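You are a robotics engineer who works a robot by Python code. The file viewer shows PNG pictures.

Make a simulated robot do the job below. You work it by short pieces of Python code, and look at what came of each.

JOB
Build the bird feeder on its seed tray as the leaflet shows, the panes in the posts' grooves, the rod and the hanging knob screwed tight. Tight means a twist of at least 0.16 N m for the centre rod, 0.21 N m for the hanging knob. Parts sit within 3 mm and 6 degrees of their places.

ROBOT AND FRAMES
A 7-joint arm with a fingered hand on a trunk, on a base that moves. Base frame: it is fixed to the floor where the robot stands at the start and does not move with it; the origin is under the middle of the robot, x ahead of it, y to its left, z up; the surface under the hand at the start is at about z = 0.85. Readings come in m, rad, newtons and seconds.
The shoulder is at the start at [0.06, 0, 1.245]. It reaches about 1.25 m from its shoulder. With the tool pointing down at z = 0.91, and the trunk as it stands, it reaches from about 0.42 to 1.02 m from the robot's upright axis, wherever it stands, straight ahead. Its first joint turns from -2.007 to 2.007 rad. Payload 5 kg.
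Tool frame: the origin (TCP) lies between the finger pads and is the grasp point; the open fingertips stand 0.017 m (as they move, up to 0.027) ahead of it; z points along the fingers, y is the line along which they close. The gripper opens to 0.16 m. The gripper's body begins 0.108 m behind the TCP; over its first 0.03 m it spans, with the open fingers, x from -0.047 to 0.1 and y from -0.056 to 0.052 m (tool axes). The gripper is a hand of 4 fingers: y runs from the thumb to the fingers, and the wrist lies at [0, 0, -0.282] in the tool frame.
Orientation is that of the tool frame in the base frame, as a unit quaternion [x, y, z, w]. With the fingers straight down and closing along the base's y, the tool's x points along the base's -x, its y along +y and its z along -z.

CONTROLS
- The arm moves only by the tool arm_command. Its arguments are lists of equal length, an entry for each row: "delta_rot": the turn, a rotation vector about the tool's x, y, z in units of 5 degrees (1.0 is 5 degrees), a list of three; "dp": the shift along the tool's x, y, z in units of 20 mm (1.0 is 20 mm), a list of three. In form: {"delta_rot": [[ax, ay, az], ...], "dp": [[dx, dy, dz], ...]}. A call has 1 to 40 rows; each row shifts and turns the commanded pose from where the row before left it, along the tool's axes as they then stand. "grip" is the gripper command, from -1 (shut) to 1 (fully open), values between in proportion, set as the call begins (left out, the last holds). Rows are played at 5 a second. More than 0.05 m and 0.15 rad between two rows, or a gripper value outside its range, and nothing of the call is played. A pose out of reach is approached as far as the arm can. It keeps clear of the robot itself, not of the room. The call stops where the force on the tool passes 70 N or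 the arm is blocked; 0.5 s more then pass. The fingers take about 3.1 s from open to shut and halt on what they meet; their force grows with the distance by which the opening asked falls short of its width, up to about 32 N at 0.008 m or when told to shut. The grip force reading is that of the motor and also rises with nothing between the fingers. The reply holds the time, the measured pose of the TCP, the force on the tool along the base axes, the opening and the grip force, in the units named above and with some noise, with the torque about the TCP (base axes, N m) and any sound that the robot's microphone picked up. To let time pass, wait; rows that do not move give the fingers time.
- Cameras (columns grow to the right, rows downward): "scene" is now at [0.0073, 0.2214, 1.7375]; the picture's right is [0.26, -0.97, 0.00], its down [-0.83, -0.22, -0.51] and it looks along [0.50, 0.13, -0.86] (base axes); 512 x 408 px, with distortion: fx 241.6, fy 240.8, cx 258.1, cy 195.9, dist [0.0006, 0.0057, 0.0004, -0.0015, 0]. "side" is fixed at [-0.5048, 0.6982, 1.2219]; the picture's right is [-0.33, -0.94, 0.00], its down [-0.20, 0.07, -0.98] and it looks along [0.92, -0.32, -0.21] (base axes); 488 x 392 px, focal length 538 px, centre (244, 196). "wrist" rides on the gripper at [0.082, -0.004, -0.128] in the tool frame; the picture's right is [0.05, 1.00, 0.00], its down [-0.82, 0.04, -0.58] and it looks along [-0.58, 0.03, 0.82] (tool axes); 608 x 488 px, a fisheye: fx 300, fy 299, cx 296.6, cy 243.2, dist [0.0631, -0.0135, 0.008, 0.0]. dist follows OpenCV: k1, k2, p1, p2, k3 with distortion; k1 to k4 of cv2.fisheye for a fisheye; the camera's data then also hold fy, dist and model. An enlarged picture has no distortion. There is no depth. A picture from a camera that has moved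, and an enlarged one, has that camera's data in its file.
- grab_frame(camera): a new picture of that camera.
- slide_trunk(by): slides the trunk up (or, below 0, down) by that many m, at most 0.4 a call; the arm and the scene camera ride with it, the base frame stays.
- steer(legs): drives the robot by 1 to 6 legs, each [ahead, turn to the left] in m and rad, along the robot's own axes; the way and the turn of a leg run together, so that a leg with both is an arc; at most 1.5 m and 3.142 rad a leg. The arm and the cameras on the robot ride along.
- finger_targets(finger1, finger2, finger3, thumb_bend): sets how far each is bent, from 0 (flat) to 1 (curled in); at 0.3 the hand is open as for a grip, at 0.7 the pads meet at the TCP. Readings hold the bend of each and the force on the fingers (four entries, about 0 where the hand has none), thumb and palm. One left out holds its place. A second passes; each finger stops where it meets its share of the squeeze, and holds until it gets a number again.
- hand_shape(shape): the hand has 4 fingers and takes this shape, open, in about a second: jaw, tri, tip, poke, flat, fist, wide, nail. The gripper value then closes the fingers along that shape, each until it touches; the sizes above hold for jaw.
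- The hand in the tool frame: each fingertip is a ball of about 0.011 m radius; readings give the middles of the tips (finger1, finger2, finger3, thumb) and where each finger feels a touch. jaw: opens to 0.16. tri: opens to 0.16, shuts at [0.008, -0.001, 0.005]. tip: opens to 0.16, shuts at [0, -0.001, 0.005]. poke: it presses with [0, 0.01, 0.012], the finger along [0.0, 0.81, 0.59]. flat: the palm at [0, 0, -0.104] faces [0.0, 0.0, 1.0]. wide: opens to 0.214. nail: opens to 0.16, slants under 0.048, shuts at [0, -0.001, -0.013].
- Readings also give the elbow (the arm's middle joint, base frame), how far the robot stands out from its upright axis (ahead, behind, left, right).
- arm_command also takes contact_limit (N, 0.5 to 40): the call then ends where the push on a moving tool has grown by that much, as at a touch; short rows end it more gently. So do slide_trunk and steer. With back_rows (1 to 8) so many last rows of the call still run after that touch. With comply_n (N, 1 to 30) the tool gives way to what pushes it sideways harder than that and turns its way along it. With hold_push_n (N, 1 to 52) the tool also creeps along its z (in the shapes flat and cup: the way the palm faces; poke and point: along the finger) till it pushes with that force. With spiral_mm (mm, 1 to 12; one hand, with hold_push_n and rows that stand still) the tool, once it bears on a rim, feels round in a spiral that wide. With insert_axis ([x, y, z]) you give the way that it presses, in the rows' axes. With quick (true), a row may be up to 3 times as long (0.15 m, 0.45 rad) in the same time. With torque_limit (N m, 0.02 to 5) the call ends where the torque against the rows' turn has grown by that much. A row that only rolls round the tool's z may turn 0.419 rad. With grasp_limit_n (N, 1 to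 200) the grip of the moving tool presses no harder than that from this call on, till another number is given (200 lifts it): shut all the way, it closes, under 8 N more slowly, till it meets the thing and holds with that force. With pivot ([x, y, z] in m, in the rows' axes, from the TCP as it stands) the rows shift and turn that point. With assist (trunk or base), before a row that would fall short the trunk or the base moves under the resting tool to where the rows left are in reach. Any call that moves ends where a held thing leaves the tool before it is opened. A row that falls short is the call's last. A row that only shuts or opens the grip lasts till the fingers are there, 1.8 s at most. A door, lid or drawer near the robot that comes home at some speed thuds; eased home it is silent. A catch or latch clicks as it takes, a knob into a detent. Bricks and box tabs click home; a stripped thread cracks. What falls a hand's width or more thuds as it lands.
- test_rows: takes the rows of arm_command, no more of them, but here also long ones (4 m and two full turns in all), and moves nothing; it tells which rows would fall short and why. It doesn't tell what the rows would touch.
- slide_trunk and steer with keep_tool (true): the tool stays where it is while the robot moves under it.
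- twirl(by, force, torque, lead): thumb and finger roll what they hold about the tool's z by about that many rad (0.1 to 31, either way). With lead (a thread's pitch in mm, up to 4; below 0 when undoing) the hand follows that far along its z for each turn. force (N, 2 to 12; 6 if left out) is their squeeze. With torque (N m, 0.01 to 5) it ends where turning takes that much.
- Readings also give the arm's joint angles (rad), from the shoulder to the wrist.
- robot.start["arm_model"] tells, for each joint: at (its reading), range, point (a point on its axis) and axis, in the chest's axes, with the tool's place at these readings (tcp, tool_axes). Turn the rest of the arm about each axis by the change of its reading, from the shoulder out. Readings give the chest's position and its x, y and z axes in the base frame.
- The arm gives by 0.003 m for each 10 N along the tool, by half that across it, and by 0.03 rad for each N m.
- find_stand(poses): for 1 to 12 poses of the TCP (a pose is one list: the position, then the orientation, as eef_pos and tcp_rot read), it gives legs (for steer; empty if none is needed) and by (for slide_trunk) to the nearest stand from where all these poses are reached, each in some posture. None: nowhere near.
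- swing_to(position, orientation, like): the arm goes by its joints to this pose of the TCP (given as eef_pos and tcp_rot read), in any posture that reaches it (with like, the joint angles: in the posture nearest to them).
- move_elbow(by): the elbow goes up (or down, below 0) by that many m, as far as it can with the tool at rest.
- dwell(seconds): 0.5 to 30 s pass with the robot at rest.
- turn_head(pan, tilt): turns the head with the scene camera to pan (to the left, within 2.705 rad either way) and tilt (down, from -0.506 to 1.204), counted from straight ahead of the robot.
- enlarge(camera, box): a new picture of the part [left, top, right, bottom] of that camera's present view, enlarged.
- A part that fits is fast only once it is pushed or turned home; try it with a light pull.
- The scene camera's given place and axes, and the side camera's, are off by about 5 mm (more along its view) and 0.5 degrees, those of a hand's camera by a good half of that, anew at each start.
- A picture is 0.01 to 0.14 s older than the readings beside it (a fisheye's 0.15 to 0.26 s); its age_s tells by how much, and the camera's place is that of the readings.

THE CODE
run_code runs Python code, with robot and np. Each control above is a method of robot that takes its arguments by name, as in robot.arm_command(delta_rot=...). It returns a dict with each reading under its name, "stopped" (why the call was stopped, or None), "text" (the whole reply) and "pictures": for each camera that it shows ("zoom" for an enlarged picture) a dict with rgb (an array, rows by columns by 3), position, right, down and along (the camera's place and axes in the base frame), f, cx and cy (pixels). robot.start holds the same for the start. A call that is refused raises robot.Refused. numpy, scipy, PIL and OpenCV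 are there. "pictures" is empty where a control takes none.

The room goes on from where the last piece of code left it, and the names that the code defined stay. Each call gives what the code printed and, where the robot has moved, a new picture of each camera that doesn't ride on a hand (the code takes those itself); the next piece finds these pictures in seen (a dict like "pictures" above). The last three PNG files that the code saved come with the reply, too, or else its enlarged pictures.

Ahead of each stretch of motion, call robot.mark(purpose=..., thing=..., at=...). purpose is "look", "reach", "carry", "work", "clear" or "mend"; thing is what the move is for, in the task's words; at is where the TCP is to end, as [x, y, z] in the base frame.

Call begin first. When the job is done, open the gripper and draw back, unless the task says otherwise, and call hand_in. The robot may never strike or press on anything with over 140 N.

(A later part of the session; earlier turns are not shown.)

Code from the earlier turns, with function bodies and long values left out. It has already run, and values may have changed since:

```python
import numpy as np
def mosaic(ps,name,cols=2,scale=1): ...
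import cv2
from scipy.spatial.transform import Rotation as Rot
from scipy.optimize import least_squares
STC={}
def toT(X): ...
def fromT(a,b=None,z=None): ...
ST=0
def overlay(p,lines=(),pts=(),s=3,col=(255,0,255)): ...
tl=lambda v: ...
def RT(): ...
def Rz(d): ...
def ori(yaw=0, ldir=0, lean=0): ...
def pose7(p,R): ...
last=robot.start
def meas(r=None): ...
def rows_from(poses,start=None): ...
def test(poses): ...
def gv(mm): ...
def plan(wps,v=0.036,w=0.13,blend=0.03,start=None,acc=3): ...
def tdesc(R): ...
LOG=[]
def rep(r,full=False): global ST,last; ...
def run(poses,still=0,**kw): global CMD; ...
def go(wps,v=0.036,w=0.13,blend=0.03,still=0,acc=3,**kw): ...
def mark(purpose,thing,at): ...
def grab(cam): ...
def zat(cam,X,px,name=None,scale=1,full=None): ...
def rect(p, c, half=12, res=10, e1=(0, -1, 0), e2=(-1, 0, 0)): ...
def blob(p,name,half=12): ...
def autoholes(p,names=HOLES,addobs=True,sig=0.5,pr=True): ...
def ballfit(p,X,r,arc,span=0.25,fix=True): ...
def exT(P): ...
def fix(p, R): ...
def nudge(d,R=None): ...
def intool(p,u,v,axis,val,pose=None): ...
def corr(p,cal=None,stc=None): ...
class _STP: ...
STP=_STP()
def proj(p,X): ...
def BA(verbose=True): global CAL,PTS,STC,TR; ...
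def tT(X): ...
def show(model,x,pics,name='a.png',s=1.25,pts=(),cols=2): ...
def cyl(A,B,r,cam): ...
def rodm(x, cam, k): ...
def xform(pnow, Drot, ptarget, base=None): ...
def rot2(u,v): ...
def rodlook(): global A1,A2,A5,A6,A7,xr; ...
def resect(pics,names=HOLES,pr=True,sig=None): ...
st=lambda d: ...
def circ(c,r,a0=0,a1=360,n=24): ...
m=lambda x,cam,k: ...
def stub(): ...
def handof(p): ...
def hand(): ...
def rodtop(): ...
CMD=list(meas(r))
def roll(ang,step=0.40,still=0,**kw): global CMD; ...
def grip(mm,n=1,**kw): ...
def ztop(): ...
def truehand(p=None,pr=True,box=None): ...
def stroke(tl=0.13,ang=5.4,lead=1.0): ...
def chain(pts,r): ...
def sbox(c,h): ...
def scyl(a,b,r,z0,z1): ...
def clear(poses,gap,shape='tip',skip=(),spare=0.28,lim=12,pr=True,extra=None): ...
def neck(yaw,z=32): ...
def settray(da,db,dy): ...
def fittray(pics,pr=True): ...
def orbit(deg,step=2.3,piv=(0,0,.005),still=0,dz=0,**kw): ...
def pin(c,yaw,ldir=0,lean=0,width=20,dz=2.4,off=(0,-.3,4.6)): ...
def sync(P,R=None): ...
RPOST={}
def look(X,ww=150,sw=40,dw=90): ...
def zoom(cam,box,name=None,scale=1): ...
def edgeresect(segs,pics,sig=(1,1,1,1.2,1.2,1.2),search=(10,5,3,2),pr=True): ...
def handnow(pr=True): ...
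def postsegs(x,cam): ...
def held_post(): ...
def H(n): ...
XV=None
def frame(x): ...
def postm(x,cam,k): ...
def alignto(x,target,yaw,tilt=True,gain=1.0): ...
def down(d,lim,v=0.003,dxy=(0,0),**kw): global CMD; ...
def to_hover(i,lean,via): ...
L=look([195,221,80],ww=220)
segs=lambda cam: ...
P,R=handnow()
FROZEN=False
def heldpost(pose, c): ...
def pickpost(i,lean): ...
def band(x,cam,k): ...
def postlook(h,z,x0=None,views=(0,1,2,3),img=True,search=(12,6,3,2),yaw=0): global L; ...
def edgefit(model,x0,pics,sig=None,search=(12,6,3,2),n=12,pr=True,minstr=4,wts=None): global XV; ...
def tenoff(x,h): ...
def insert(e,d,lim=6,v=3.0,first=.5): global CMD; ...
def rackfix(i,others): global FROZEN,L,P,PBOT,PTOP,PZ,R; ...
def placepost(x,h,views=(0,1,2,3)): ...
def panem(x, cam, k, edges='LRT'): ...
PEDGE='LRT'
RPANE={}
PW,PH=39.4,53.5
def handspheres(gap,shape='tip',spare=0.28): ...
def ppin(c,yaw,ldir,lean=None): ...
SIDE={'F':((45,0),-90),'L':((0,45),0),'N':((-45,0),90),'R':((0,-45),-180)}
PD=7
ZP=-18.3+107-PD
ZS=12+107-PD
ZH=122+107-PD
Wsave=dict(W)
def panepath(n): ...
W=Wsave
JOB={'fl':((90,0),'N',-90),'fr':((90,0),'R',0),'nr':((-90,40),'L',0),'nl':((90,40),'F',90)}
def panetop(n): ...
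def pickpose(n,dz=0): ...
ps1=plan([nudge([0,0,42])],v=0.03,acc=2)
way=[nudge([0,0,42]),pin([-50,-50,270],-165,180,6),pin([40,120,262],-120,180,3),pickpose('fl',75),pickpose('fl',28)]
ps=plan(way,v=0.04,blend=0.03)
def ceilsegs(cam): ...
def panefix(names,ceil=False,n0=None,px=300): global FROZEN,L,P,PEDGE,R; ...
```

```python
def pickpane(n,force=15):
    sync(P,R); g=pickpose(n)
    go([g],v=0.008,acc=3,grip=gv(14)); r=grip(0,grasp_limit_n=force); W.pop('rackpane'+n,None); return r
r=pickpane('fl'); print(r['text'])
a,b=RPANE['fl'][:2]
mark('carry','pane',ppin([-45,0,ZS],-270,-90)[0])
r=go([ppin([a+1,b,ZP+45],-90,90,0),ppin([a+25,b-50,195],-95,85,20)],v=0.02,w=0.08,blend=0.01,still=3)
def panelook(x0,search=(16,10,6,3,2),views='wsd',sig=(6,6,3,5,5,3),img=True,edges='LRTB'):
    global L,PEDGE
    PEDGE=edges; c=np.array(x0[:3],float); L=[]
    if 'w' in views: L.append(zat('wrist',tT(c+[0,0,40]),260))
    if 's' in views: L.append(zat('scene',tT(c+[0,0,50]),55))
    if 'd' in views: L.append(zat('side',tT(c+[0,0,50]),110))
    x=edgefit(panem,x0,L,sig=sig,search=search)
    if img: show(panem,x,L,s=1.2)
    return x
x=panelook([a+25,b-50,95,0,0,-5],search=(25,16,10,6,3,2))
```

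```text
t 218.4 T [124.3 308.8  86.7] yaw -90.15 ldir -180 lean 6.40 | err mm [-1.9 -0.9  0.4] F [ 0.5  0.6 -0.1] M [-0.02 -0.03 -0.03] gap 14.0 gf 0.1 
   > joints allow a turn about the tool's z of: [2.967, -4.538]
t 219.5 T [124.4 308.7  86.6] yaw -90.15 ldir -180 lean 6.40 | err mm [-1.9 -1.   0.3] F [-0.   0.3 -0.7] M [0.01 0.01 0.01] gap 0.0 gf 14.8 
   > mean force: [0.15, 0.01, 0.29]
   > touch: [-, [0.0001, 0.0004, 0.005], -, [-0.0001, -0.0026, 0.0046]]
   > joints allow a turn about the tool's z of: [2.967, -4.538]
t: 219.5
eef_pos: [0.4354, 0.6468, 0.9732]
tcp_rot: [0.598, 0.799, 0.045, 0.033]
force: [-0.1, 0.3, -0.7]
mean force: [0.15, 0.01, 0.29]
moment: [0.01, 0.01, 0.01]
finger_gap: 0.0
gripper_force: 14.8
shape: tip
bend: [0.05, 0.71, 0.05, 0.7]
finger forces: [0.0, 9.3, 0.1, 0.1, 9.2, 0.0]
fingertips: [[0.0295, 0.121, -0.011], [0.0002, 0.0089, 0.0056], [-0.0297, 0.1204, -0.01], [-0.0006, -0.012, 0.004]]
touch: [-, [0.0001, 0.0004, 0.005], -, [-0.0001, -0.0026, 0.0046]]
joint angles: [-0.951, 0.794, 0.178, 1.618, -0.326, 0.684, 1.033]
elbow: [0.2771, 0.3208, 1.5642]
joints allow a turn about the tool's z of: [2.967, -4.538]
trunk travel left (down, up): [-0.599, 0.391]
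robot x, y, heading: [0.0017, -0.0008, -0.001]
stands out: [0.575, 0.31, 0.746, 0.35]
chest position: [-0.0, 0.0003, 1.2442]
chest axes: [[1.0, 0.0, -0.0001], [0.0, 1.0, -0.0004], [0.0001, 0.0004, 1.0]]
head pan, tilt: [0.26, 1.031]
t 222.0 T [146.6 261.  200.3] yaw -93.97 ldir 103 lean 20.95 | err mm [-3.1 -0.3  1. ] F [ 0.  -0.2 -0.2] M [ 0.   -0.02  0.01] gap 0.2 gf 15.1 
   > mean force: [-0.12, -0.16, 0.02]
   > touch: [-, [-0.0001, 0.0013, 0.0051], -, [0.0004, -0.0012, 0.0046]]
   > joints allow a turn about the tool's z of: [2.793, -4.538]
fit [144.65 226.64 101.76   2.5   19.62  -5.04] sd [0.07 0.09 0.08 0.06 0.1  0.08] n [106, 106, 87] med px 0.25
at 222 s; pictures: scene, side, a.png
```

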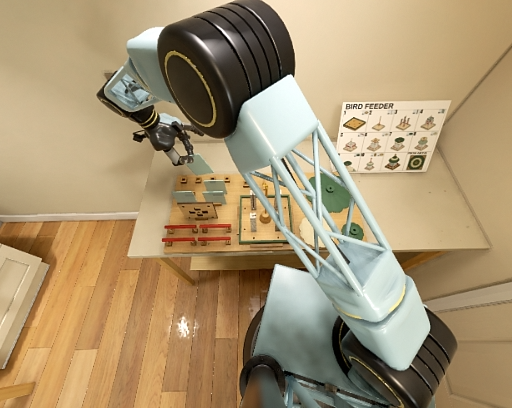

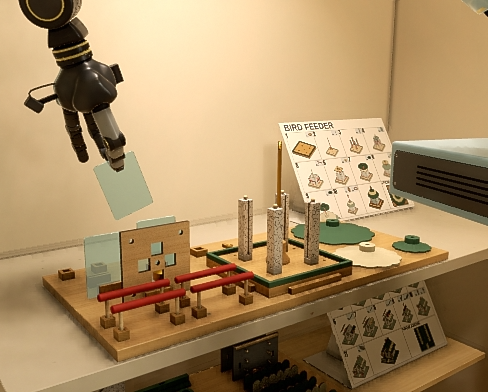

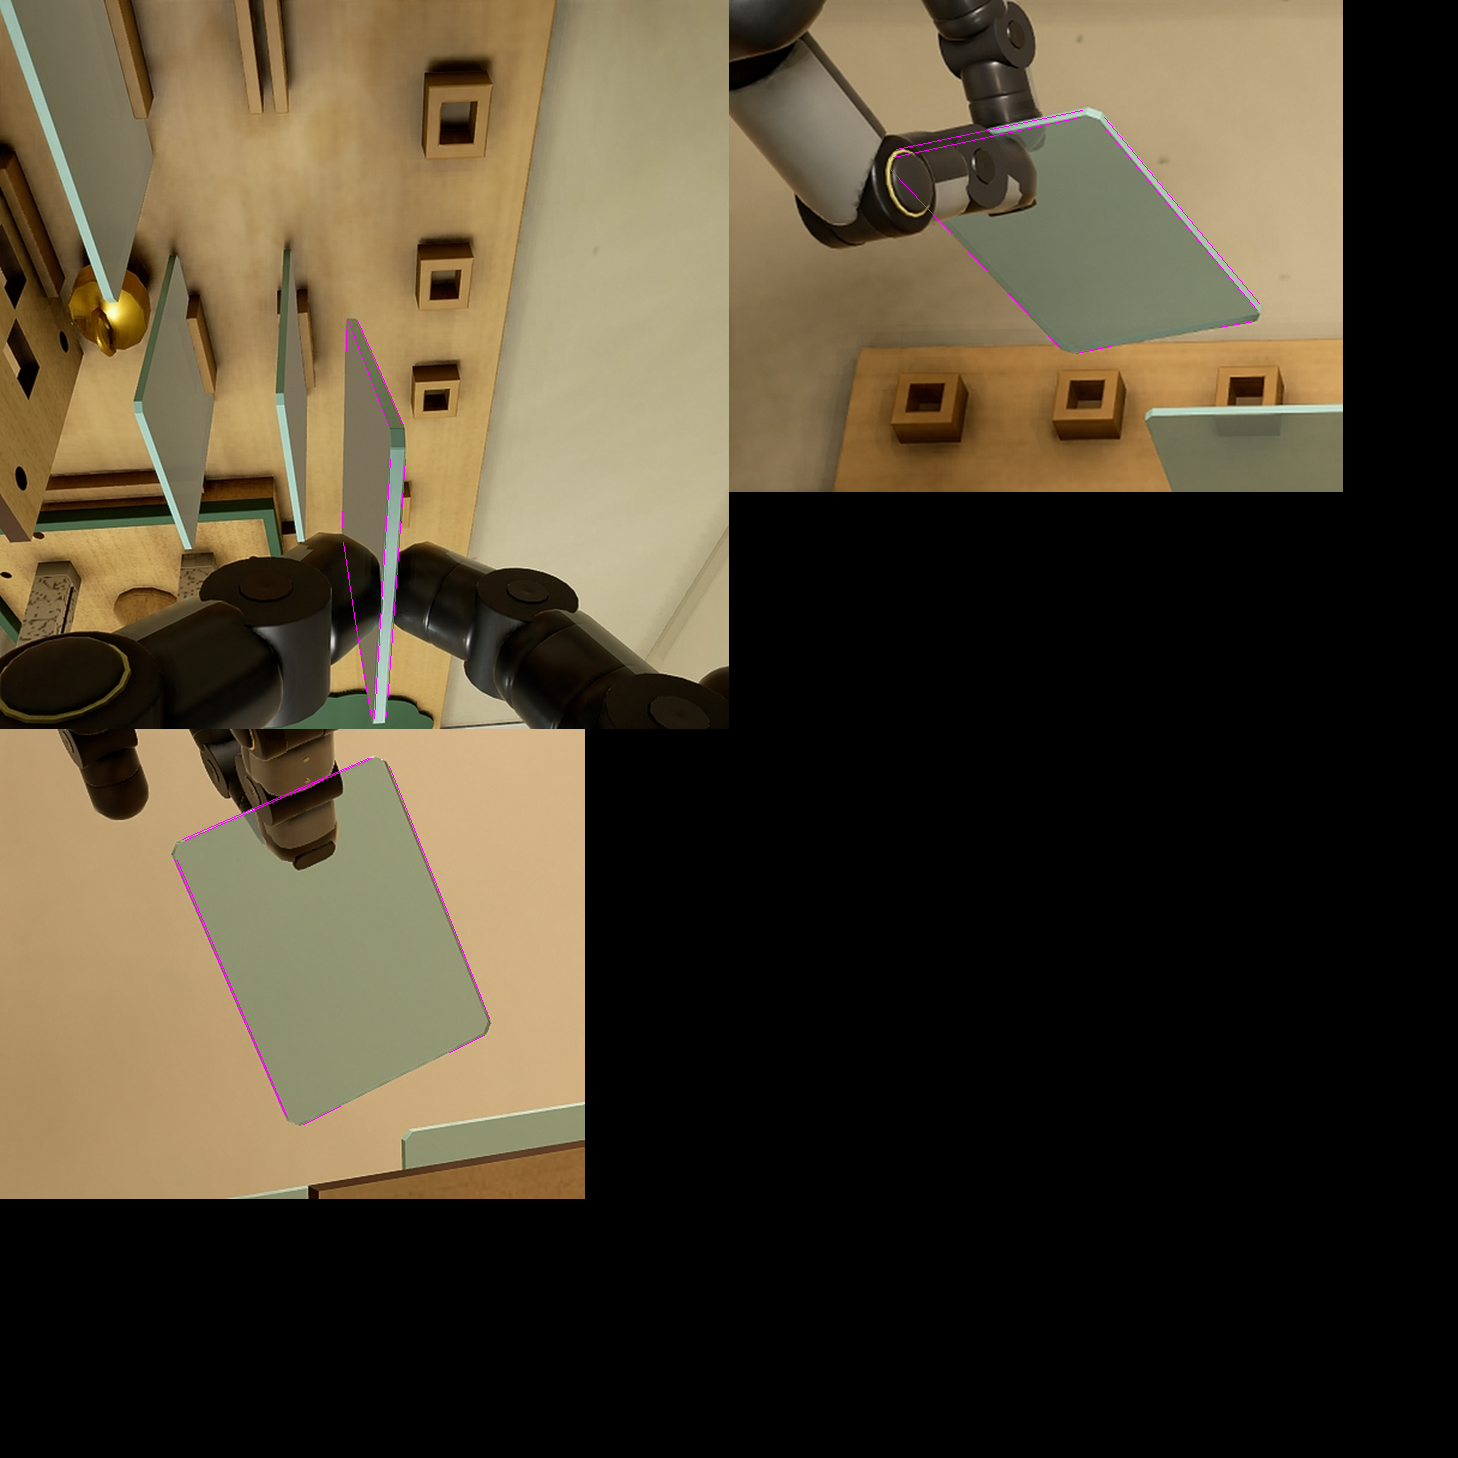

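```python
mark('mend','pane',ppin([125,309.7,ZP],-90,90,0)[0])
tg=alignto(x,[125.05,309.7,8],0); print(toT(tg[0]),tdesc(tg[1]))
r=go([(tg[0]+[0.003,0,0.045],tg[1]),tg],v=0.022,w=0.08,blend=0.012,still=4)
def rails(cam,a=125.05,b=309.7):
    return [(np.array([a+s*d,b-17,-0.3]),np.array([a+s*d,b+17,-0.3])) for s in (1,-1) for d in (1.8,6.8)]
def refix(names,ceil=True,extra=None):
    global FROZEN,PEDGE
    c=RPANE[names[0]]; Lw=[zat('wrist',fromT(c[0]+15,c[1],50),300)]; FROZEN=True; PEDGE='LRT'
    segs=lambda cam: sum([panem(RPANE[n][:6],cam,0) for n in names],[])+(ceilsegs(cam) if ceil else [])
    edgeresect(segs,Lw,search=(10,6,4,3,2)); FROZEN=False
refix(['nl','fr','nr'])
x=panelook([125.05,309.7,8,0,0,0],img=False)
Z=zat('wrist',fromT(125,320,3),90)
mosaic([overlay(p,[tT(np.array(S)) for S in panem(x,toT(corr(p)['position']),0)+rails(0)],s=1.2) for p in L+[Z]],'a.png')
```

```text
[125.9012 309.685  111.6627] yaw -90.07 ldir 178 lean 6.63
t 224.7 T [125.8 309.6 111.7] yaw -90.08 ldir 175 lean 6.74 | err mm [-0.1 -0.1  0.1] F [-0.2 -1.5 -0.5] M [-0.01 -0.01 -0.01] gap 0.2 gf 14.8 
   > mean force: [-0.19, -0.09, -0.48]
   > touch: [-, [0.0, 0.0006, 0.0055], -, [0.0002, -0.0013, 0.0036]]
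   > joints allow a turn about the tool's z of: [2.967, -4.538]
fit [ 3.47  4.31 -1.23  0.49  0.19  1.88] sd [0.1  0.24 0.27 1.17 1.09 0.89] n [179] med px 0.41
fit [125.85 309.17   8.41   0.79   0.47   0.2 ] sd [0.11 0.08 0.09 0.08 0.07 0.11] n [54, 98, 114] med px 0.19
at 225 s; pictures: scene, side, a.png
```

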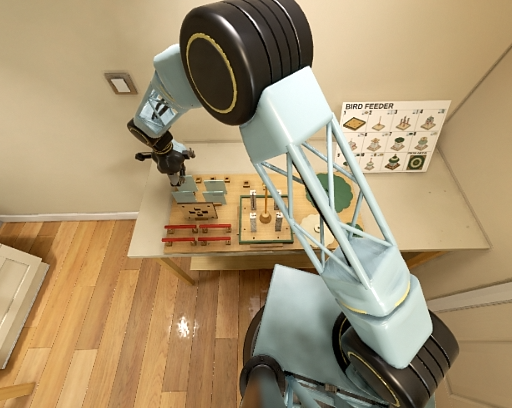

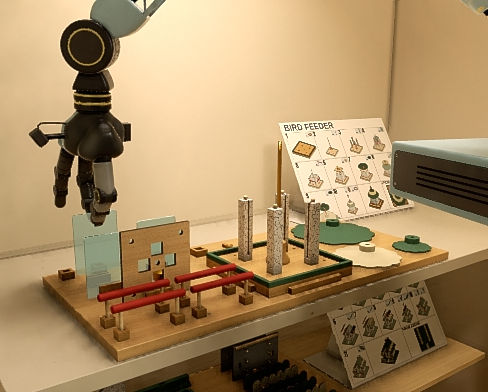

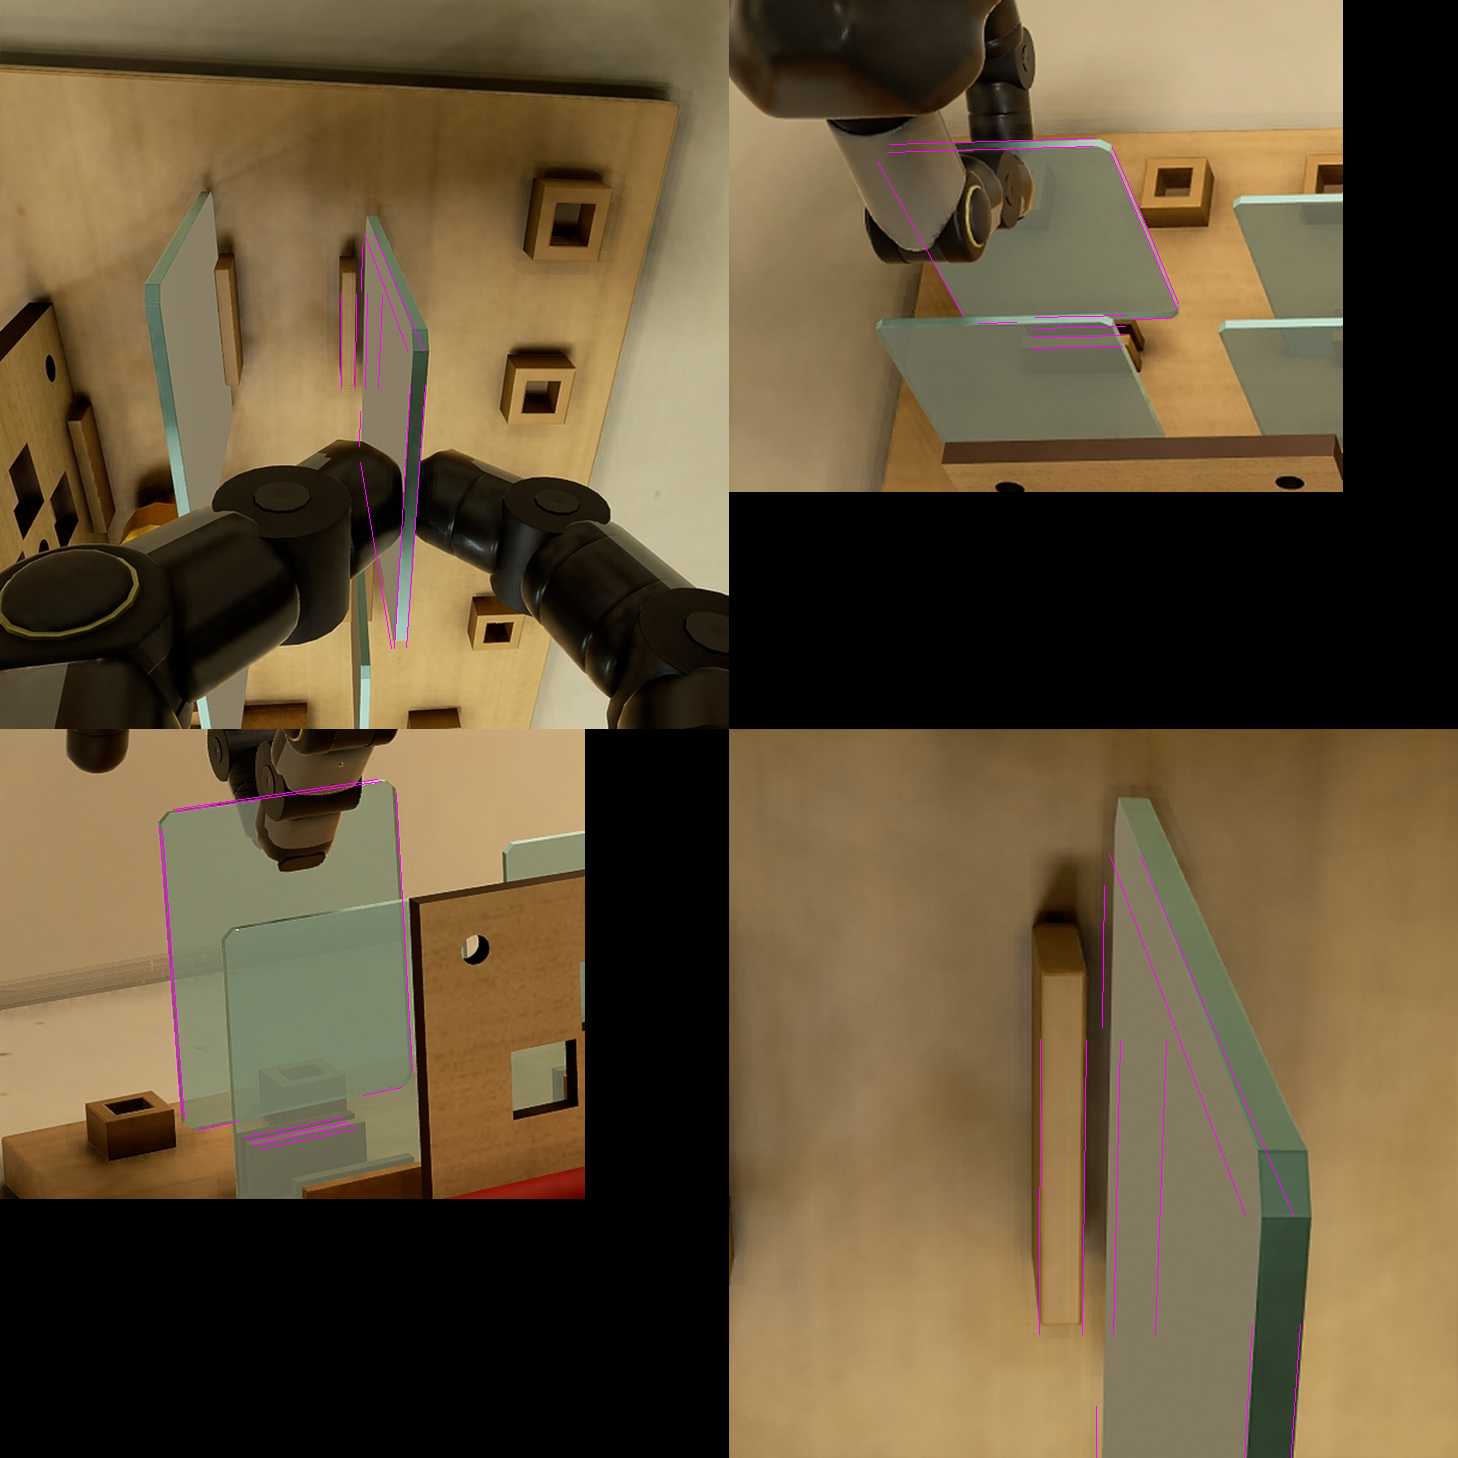

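```python
OPAQUE=lambda: [n for n in W if n.startswith(('post','cone','neck','rod','rackceil','rackperch','knob','rim'))]
OCCSKIP=[]
def visible(cam,X):
    p,Rh=meas(); S=handspheres(last['finger_gap']*1000,last['shape']); S=np.concatenate([v for k,v in S.items() if k not in (('cam','wrist','palm') if np.linalg.norm(cam-toT(p))<200 else ())])
    C=toT(p)+S[:,:3]@(RT().T@Rh).T; d=X-cam; Ln=np.linalg.norm(d,axis=1); d=d/Ln[:,None]
    t=np.clip((C-cam)@d.T,0,Ln[None]-1); dist=np.linalg.norm(cam+t[...,None]*d[None]-C[:,None],axis=2)
    ok=(dist>S[:,3:4]+1.5).all(0)
    ss=np.arange(3,260,2.5); Pp=(X[:,None]-np.minimum(ss[None],Ln[:,None])[...,None]*d[:,None]).reshape(-1,3)
    for n in OPAQUE():
        if n in OCCSKIP or n.startswith('rackperch'): continue
        ok&=W[n](Pp).reshape(len(X),-1).min(1)>(-0.8)
    return ok
USEOCC=True
def edgefit(model,x0,pics,sig=None,search=(12,6,3,2),n=12,pr=True,minstr=4,wts=None,xs=None):
    global XV,LASTM
    x0=np.array(x0,float); x=x0.copy() if xs is None else np.array(xs,float); Q=[corr(p) for p in pics]; cp=[toT(q['position']) for q in Q]
    G=[cv2.GaussianBlur(p['rgb'].astype('f'),(0,0),0.7) for p in pics]; ts=(np.arange(n)+.5)/n
    def pts(x,k,full=False):
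        S=model(x,cp[k],k)
        if not len(S): return (np.zeros((0,2)),np.zeros((0,2)),np.zeros((0,3)))
        S=np.array(S); X=S[:,None,0]+ts[None,:,None]*(S[:,None,1]-S[:,None,0]); u=proj(Q[k],tT(X.reshape(-1,3)))
        if not full: return (u,)
        d=(S[:,1]-S[:,0]); d/=np.linalg.norm(d,axis=1)[:,None]; u2=proj(Q[k],tT((X+d[:,None]*.2).reshape(-1,3))); t=u2-u; t/=np.linalg.norm(t,axis=1)[:,None]+1e-12
        return u,np.c_[-t[:,1],t[:,0]],X.reshape(-1,3)
    for L in search:
        M=[]; XV=x.copy()
        for k in range(len(pics)):
            u,nn,X=pts(x,k,True); Hh,Ww=G[k].shape[:2]; o=np.arange(-L,L+.01,.25)
            if not len(u): M.append((np.zeros(0,bool),u,nn)); continue
            s=u[:,None]+o[None,:,None]*nn[:,None]-.5; tt=np.c_[nn[:,1],-nn[:,0]]
            v=sum(cv2.remap(G[k],(s[...,0]+e*tt[:,None,0]).astype('f'),(s[...,1]+e*tt[:,None,1]).astype('f'),cv2.INTER_LINEAR) for e in (-6,-4,-2,0,2,4,6))/7
            g=np.linalg.norm(v[:,4:]-v[:,:-4],axis=2); oo=o[2:-2]; gw=g*np.exp(-.5*(oo/L)**2); j=gw.argmax(1); st=g[np.arange(len(j)),j]
            off=np.array([(lambda w,a:(w*a).sum()/max(w.sum(),1e-9))(np.maximum(g[i,max(0,jj-4):jj+5]-.6*g[i,jj],0),oo[max(0,jj-4):jj+5]) for i,jj in enumerate(j)])
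            ok=(st>minstr)&(u[:,0]>L)&(u[:,0]<Ww-L)&(u[:,1]>L)&(u[:,1]<Hh-L)&(j>0)&(j<len(oo)-1)
            if USEOCC and pics[k]['st']==ST: ok&=visible(cp[k],X)
            M.append((ok,u+off[:,None]*nn,nn))
        def res(x):
            r=[((pts(x,k)[0]-m[1])*m[2]).sum(1)[m[0]]*(1 if wts is None else wts[k]) for k,m in enumerate(M)]
            if sig is not None: r.append(np.tile((x-x0)/np.array(sig)/10,100))
            return np.concatenate(r)
        s=least_squares(res,x,loss='cauchy',f_scale=max(.7,L/6),max_nfev=25); x=s.x
    XV=None; sd=np.sqrt(np.diag(np.linalg.pinv(s.jac.T@s.jac))); nn=sum(int(m[0].sum()) for m in M); LASTM=(M,np.sum(abs(s.fun[:nn])<.6))
    if pr: print('fit',x.round(2),'sd',sd.round(2),'n',[int(m[0].sum()) for m in M],'med px %.2f'%np.median(abs(s.fun[:nn])),'inl',LASTM[1])
    return x
def edgeresect(segs,pics,sig=(1,1,1,1.2,1.2,1.2),search=(5,3,2),pr=True,starts=None):
    key=('wrist',pics[0]['st']); STC.pop(key,None); piv=toT(STP[key[1]]); cache={}
    def m(x,cam,k):
        if k not in cache: cache[k]=np.array(segs(cam))
        D=Rot.from_rotvec(-np.array(x[3:])/1000).as_matrix()
        return piv+(cache[k]-piv-x[:3])@D.T
    best=None
    for s in starts or [(0,0,0),(1.5,0,0),(1,1,0),(1,-1,0),(1,0,1),(-1,0,0),(2.5,0,0)]:
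        x=edgefit(m,np.zeros(6),pics,sig=np.array(sig),search=search,pr=False,xs=np.r_[s,0,0,0])
        if best is None or LASTM[1]>best[0]: best=(LASTM[1],x)
    x=edgefit(m,np.zeros(6),pics,sig=np.array(sig),search=(3,2),pr=pr,xs=best[1])
    STC[key]=np.r_[RT()@x[:3]/1000,RT()@x[3:]/1000]; return x
def blocksegs(cam,which=(1,2,3)):
    S=[]
    for i in which:
        c=np.array([195,RPOST[i][1],-4.35])
        for h in (12,):
            q=[c+[h,h,0],c+[h,-h,0],c+[-h,-h,0],c+[-h,h,0]]; S+=[(q[j]*.9+q[(j+1)%4]*.1,q[j]*.1+q[(j+1)%4]*.9) for j in range(4)]
    return S
def refix(names,blocks=(),ceil=False,cen=None):
    global FROZEN,PEDGE
    Lw=[zat('wrist',fromT(*cen),300)]; FROZEN=True; PEDGE='LRT'
    segs=lambda cam: sum([panem(RPANE[n][:6],cam,0) for n in names],[])+(ceilsegs(cam) if ceil else [])+blocksegs(cam,blocks)
    edgeresect(segs,Lw); FROZEN=False
    return overlay(Lw[0],[tT(np.array(s)) for s in segs(toT(corr(Lw[0])['position']))],s=1.2)
im=refix(['nl'],blocks=(1,2),cen=(125,310,50))
x=panelook(x,img=False,search=(6,3,2))
mosaic([im]+[overlay(p,[tT(np.array(S)) for S in panem(x,toT(corr(p)['position']),0)+rails(0)],s=1.2) for p in [Z]],'a.png')
```

```text
fit [ 3.25 -0.35 -2.06 -0.03  0.48  0.67] sd [0.11 0.15 0.33 1.12 1.06 1.04] n [157] med px 0.30 inl 121
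fit [126.4  309.15   8.25   0.41   0.47  -0.15] sd [0.07 0.11 0.08 0.05 0.08 0.07] n [104, 82, 96] med px 0.22 inl 268
at 225 s; pictures: a.png
```

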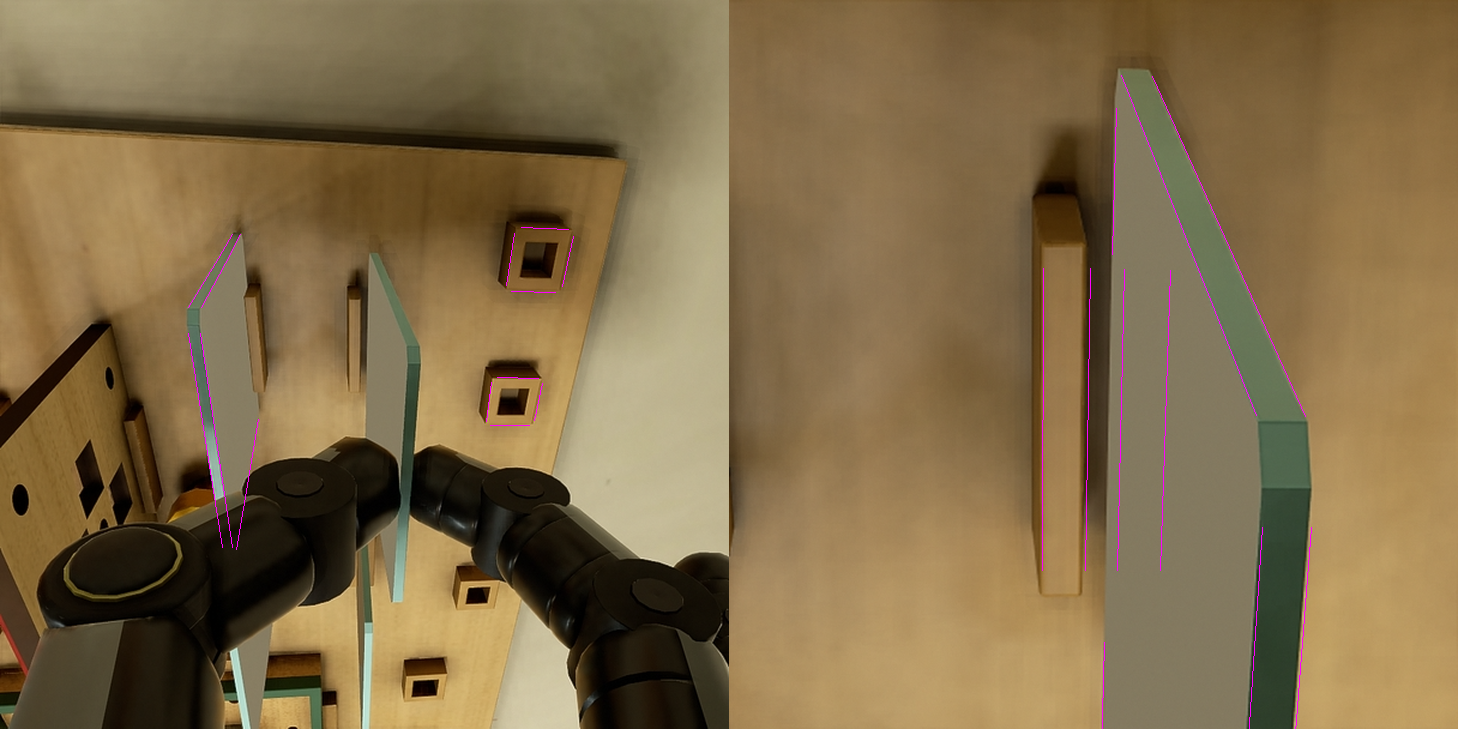

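```python
r=go([nudge([-1.5,.4,-4])],v=0.002,acc=1,still=3)
im=refix(['nl'],blocks=(1,2),cen=(125,310,50))
x=panelook(x+[-1.4,.4,-4,0,0,0],img=False,search=(8,5,3,2))
Z=zat('wrist',fromT(125,320,3),90); overlay(Z,[tT(np.array(S)) for S in panem(x,toT(corr(Z)['position']),0)+rails(0)],s=1.2).save('a.png')
if abs(x[0]-125.0)<.7:
    r=insert([x[0]-125.0,0],x[2]+18.3+.8,lim=4,v=4)
    x=panelook([125,x[1],-18,0,0,0],img=False,search=(8,5,3,2),views='sd',edges='LRT')
```

```text
t 226.0 T [122.3 311.  107. ] yaw -90.08 ldir 175 lean 6.74 | err mm [-2.1  0.9 -0.6] F [-0.4  0.1 -0.6] M [-0.    0.02 -0.01] gap 0.2 gf 14.6 
   > mean force: [-0.17, 0.04, -0.41]
   > touch: [-, [-0.0004, 0.0016, 0.0053], -, [0.0007, -0.0021, 0.0042]]
   > joints allow a turn about the tool's z of: [2.967, -4.538]
fit [ 1.99  0.37 -0.68 -0.16  0.25  0.08] sd [0.1  0.16 0.29 1.11 1.04 1.03] n [157] med px 0.28 inl 125
fit [124.23 309.99   3.54   0.46   0.51  -0.04] sd [0.07 0.09 0.08 0.05 0.07 0.07] n [104, 80, 104] med px 0.17 inl 280
at 226 s; pictures: scene, side, a.png
```

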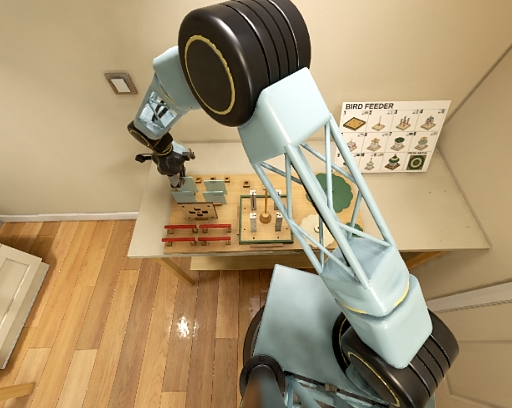

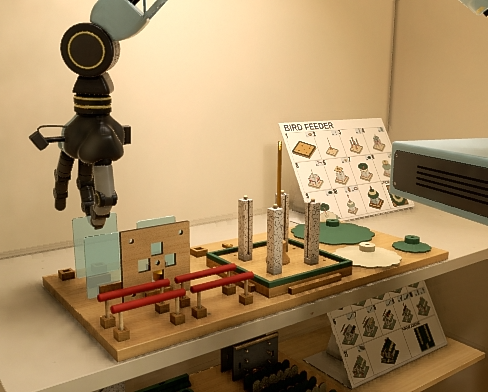

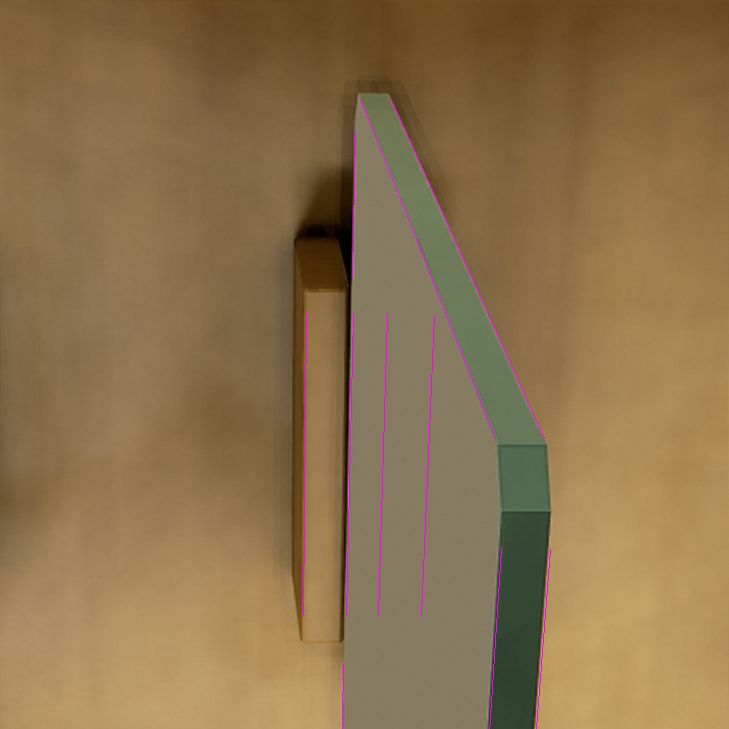

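```python
r=insert([-1.0,0],x[2]+18.3+.8,lim=4,v=4,first=.3)
x=panelook([125,x[1],x[2]-(LOG[-2]['eef_pos'][2]-r['eef_pos'][2])*1000,0.4,0.4,0],img=True,search=(8,5,3,2),views='sd',edges='LRT')
```

```text
t 228.3 T [123.8 309.8  86.1] yaw -90.08 ldir 175 lean 6.74 | err mm [-1.6 -0.3  1.1] F [-1.  -0.1  1. ] M [ 0.01 -0.02 -0.02] gap 0.5 gf 15.0 
   > touch: [-, [0.0002, 0.0008, 0.0059], -, [0.0, -0.0023, 0.0052]]
   > joints allow a turn about the tool's z of: [2.967, -4.538]
   went down 20.9
fit [124.38 308.66 -18.66   1.91   0.7   -4.77] sd [0.43 0.21 0.33 0.32 0.16 0.75] n [53, 68] med px 0.34 inl 79
at 228 s; pictures: scene, side, a.png
```

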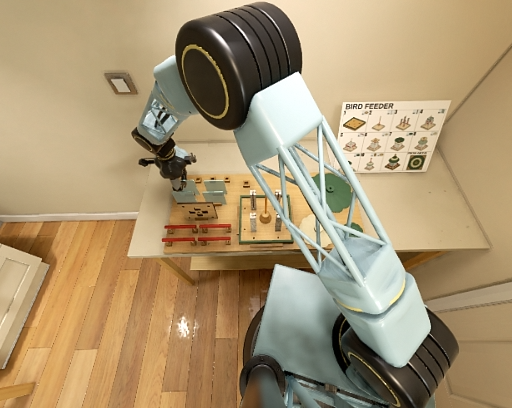

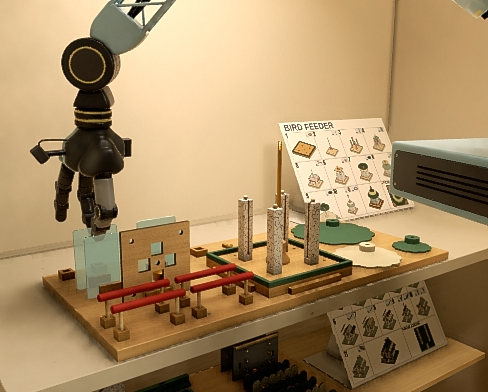

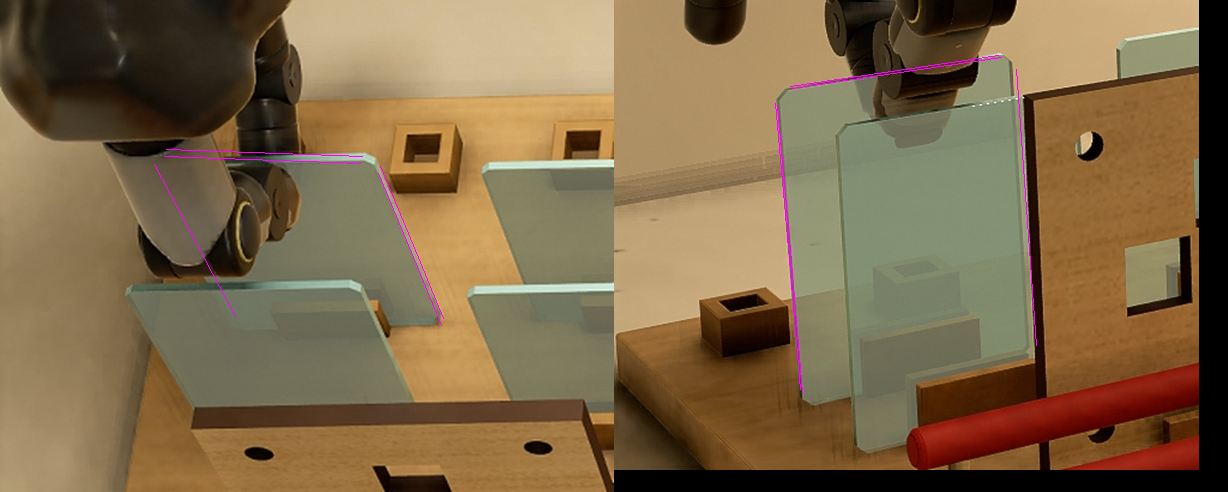

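```python
LEAN=22; S0=18; PD=9; ZP=-18.3+107-PD; ZS=12+107-PD; ZH=122+107-PD
JOB={'fl':(90,'N'),'fr':(90,'R'),'nr':(-90,'L'),'nl':(90,'F')}
SIDE={'F':((45,0),-90),'L':((0,45),0),'N':((-45,0),-270),'R':((0,-45),-180)}
def panepose(cen,zb,yaw,ld0):
    # pane's bottom centre (a,b,zb), tool yaw; ld0: lean direction at the rack
    ld=ld0+yaw+90; u=np.array([np.cos(np.radians(ld)),np.sin(np.radians(ld))])
    return ppin([cen[0]+S0*u[0],cen[1]+S0*u[1],zb+107-PD],yaw,ld)
def pickpose(n,dz=0):
    c,M=frame(RPANE[n][:6]); t=c+M@[0,0,98]; return panepose([(t[0]+c[0])/2,c[1]],-18.3+dz,-90,JOB[n][0])
def heldpane(n):
    g=pickpose(n); a,b=RPANE[n][:2]; Pp=np.array([[a,b+s,z] for s in np.linspace(-37,37,13) for z in np.linspace(-16,86,12)])
    return np.c_[(tT(Pp)-g[0])@g[1]*1000,np.full(len(Pp),2.5)]
def panepath(n):
    ld,s=JOB[n]; a,b=RPANE[n][:2]; cen,yw=SIDE[s]; pp=lambda c,z,y:panepose(c,z,y,ld); up=[pp([a,b],25,-90)]
    if s=='R': mid=[pp([a+10,b-30],110,-95),pp([110,10],142,-130),pp([40,-75],142,-172)]
    if s=='F': mid=[pp([a+4,b-4],120,-90),pp([60,60],142,-90)]
    if s=='N': mid=[pp([a+20,b-30],110,-95),pp([120,30],142,-135),pp([30,-90],142,-195),pp([-62,-45],142,-255)]
    if s=='L': mid=[pp([a,b-4],120,-88),pp([20,85],142,-20)]
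    return up+mid+[pp(cen,138,yw),pp(cen,126,yw)]
RPANE['fl'][:6]=[125,309.5,-18.3,.4,0,0]
Wsave=dict(W)
for n,(ld,s) in JOB.items():
    g=pickpose(n); print(n,'pick',end=' '); clear([g],14,skip=['rackpane'+n],spare=0); print('   held',end=' '); clear([g],0,skip=['rackpane'+n]); W.pop('rackpane'+n,None)
    way=panepath(n); cen,yw=SIDE[s]; pl=[panepose(cen,z,yw,ld) for z in np.arange(122,11,-10)]
    ps=plan(way,start=g); print('   carry',len(ps),end=' '); clear(ps[2:-3],0,extra=heldpane(n))
    print('   place',end=' '); clear(pl,0); print('   open',end=' '); clear(pl,14,spare=0)
    W['pane'+s]=sbox([cen[0],cen[1],65.5],[1.5 if cen[0] else 39,1.5 if cen[1] else 39,53.5])
    print('   ',test([pickpose(n,100),g]+way+[pl[-1]])[:260].split('\n')[0])
W=Wsave
```

```text
fl pick clear: [('th', 'rackpanenl', 1.8, 0)]
   held clear: [('th', 'rackpanenl', 5.4, 0)]
   carry 32 clear: all > 12
   place clear: [('th', 'postNR', 3.5, 10), ('f2', 'postNR', 4.8, 11), ('th', 'rod', 10.9, 2)]
   open clear: [('th', 'postNR', 7.1, 11), ('f2', 'postNR', 7.5, 10), ('th', 'rod', 9.3, 1)]
    every row is in reach
fr pick clear: [('th', 'rackpanenr', 2.9, 0)]
   held clear: [('th', 'rackpanenr', 6.4, 0)]
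   carry 18 clear: all > 12
   place clear: [('th', 'postFR', 3.5, 10), ('f2', 'postFR', 4.8, 11), ('th', 'rod', 10.9, 2)]
   open clear: [('th', 'postFR', 7.1, 11), ('f2', 'postFR', 7.5, 10), ('th', 'rod', 9.3, 1)]
    every row is in reach
nr pick clear: [('th', 'rackceil', 10.8, 0)]
   held clear: all > 12
   carry 18 clear: all > 12
   place clear: [('th', 'postFL', 3.5, 10), ('f2', 'postFL', 4.8, 11), ('th', 'rod', 10.9, 2)]
   open clear: [('th', 'postFL', 7.1, 11), ('f2', 'postFL', 7.5, 10), ('th', 'rod', 9.3, 1)]
    every row is in reach
nl pick clear: all > 12
   held clear: all > 12
   carry 15 clear: all > 12
   place clear: [('th', 'postFL', 3.5, 10), ('f2', 'postFL', 4.8, 11), ('th', 'paneL', 6.4, 11), ('th', 'rod', 10.9, 2)]
   open clear: [('th', 'paneL', 6.3, 11), ('th', 'postFL', 7.1, 11), ('f2', 'postFL', 7.5, 10), ('th', 'rod', 9.3, 1)]
    every row is in reach
at 228 s; pictures: scene, side
```

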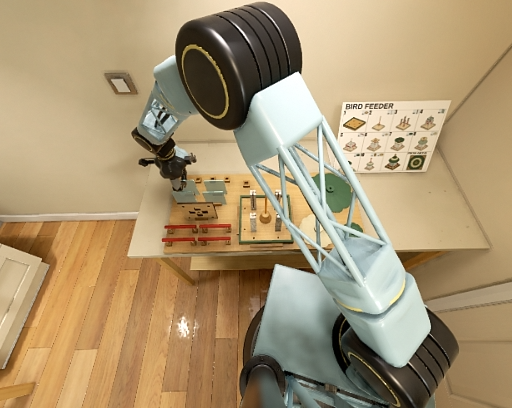

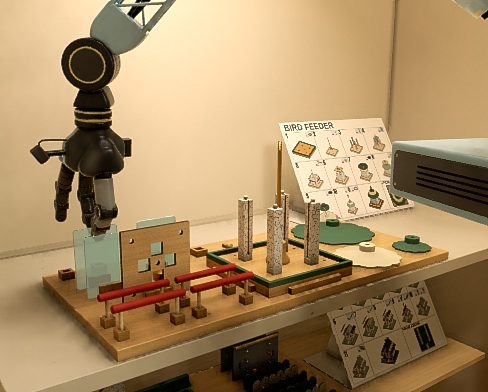

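```python
import inspect
from PIL import Image
ims=[]
for c in ['wrist','scene','side']:
    r=robot.grab_frame(camera=c); Image.fromarray(r['pictures'][c]['rgb']).resize((r['pictures'][c]['rgb'].shape[1]*2,r['pictures'][c]['rgb'].shape[0]*2),Image.LANCZOS).save(c+'.png')
print(r['text'])
print(RPANE, JOB, SIDE, LEAN,S0,PD)
```

```text
taken
{'fr': array([125.1613, 195.0656, -18.3006,  -1.7232,   0.0133,  -0.0494,  39.3782,  53.558 ,   1.4782]), 'nr': array([ 75.1385, 194.9626, -18.3003,  -1.7682,  -0.0651,  -0.0486,  39.4614,  53.6136,   1.4666]), 'fl': array([125.    , 309.5   , -18.3   ,   0.4   ,   0.    ,   0.    ,  39.3963,  53.4944,   1.5102]), 'nl': array([ 75.0526, 309.7705, -18.3011,   0.0209,   0.017 ,  -0.0097,  39.3286,  53.4865,   1.5224])} {'fl': (90, 'N'), 'fr': (90, 'R'), 'nr': (-90, 'L'), 'nl': (90, 'F')} {'F': ((45, 0), -90), 'L': ((0, 45), 0), 'N': ((-45, 0), -270), 'R': ((0, -45), -180)} 22 18 9
at 228 s; pictures: wrist.png, scene.png, side.png
```

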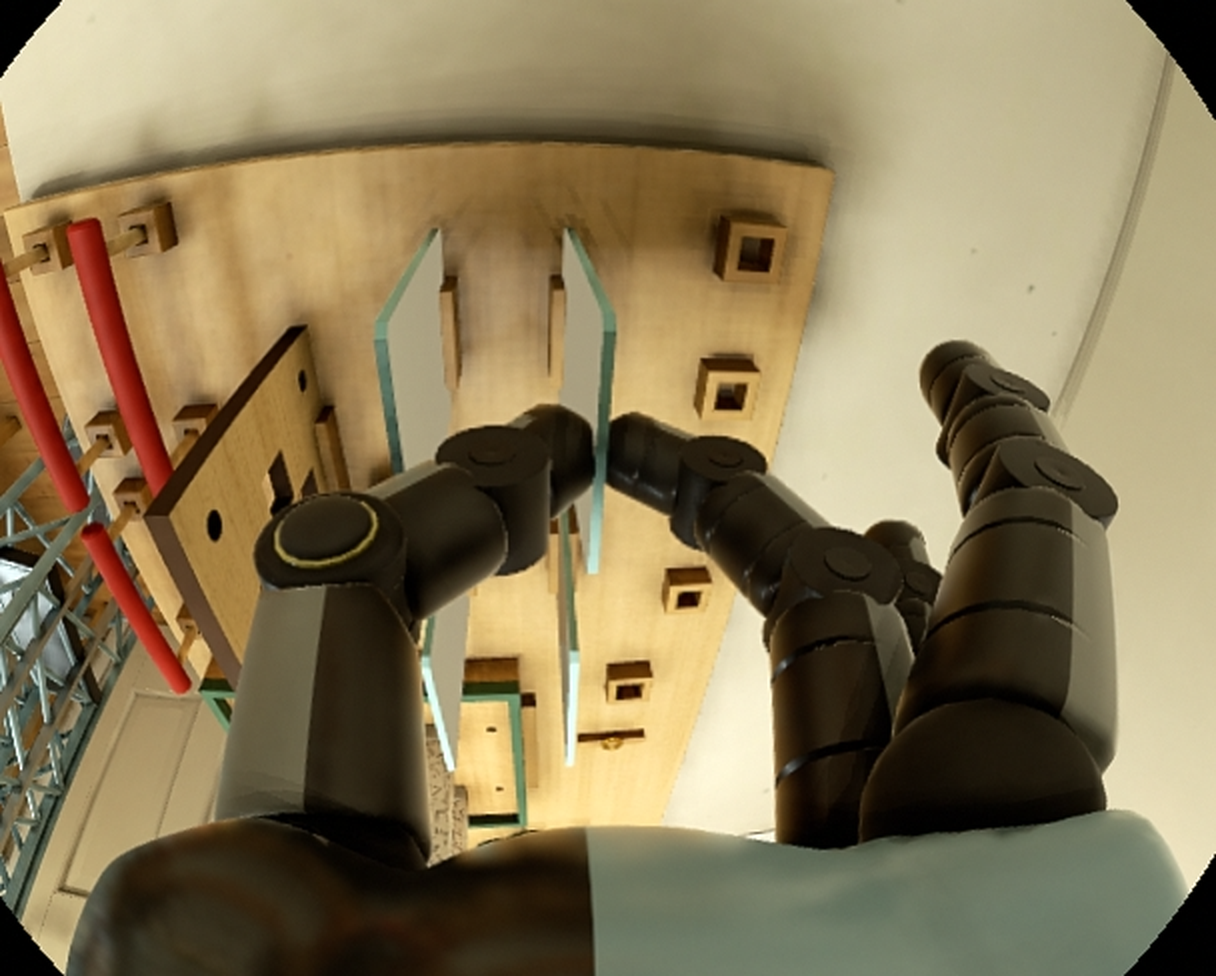

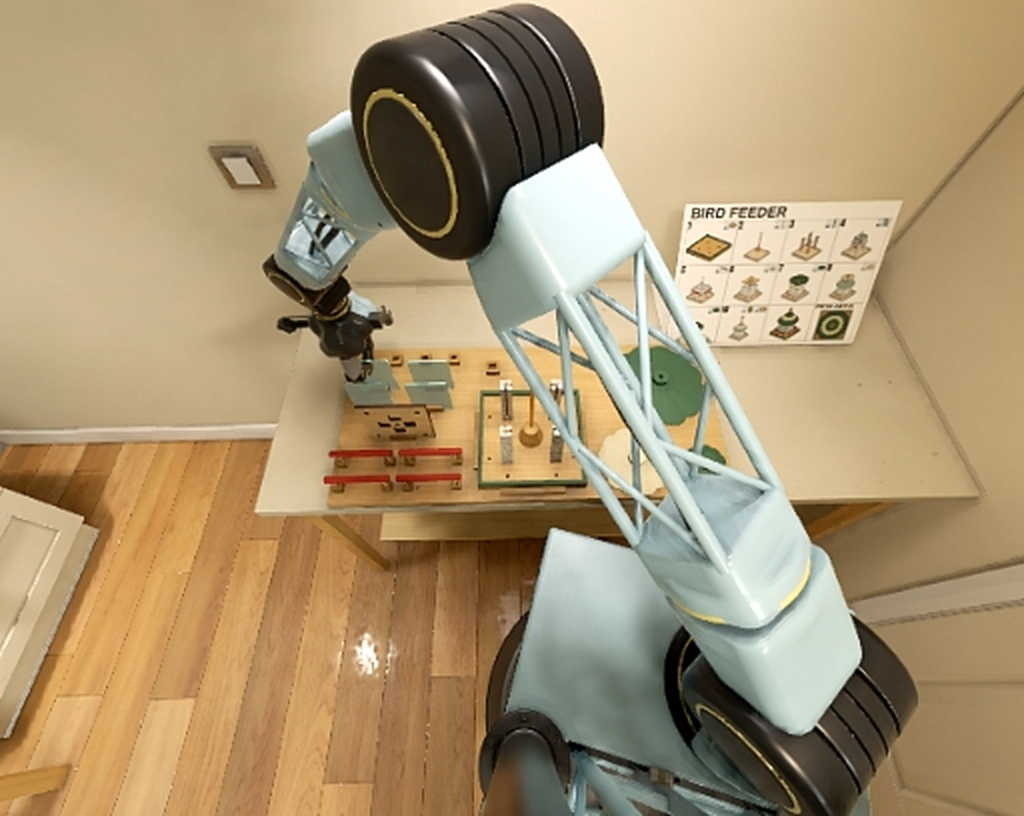

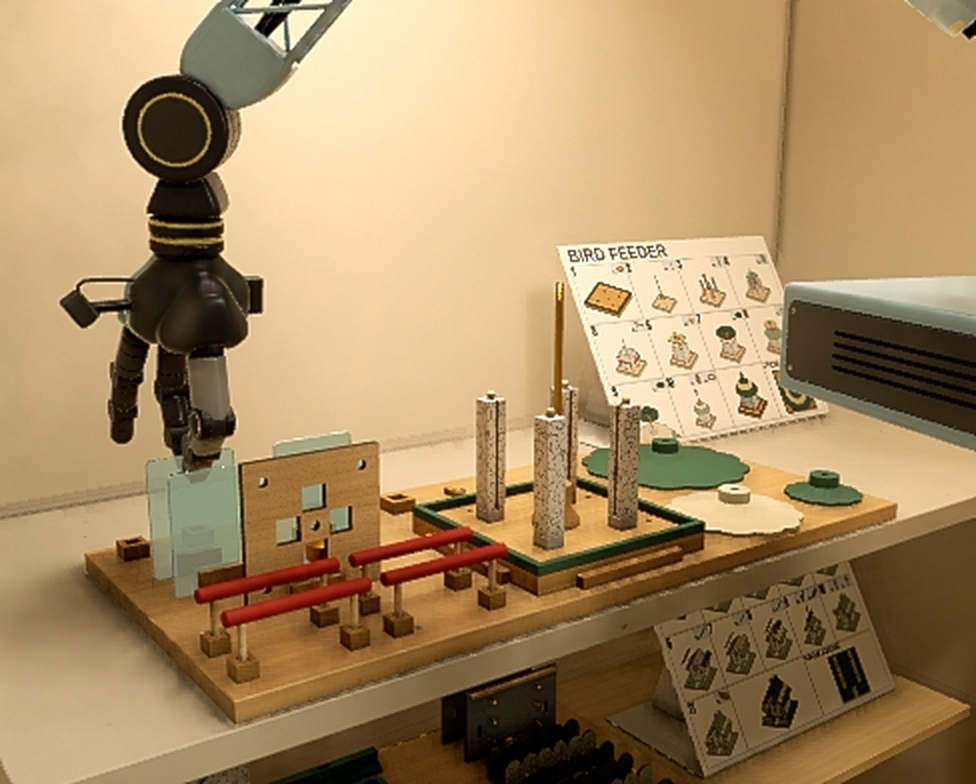

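```python
print(toT(CMD[0]), toT(meas()[0]))
g=pickpose('fl'); print(toT(g[0]))
print((Rot.from_matrix(CMD[1].T@g[1]).as_rotvec()*57.3).round(1))
path=plan([g],v=0.01,w=0.12,acc=2)
print(len(path))
clear(path,10); print(test(path))
```

```text
[125.4012 310.085   85.0247] [123.8483 309.8035  86.1136]
[125.0636 329.2217  83.9613]
[  0.6 -21.6  -2.5]
5
clear: [('th', 'rackpanenl', 2.8, 4)]
every row is in reach
fingertips at the last pose, as now bent (base frame): [[0.51, 0.721, 0.966], [0.438, 0.667, 0.967], [0.527, 0.668, 0.988], [0.419, 0.662, 0.968]]
at 228 s; pictures: scene, side
```

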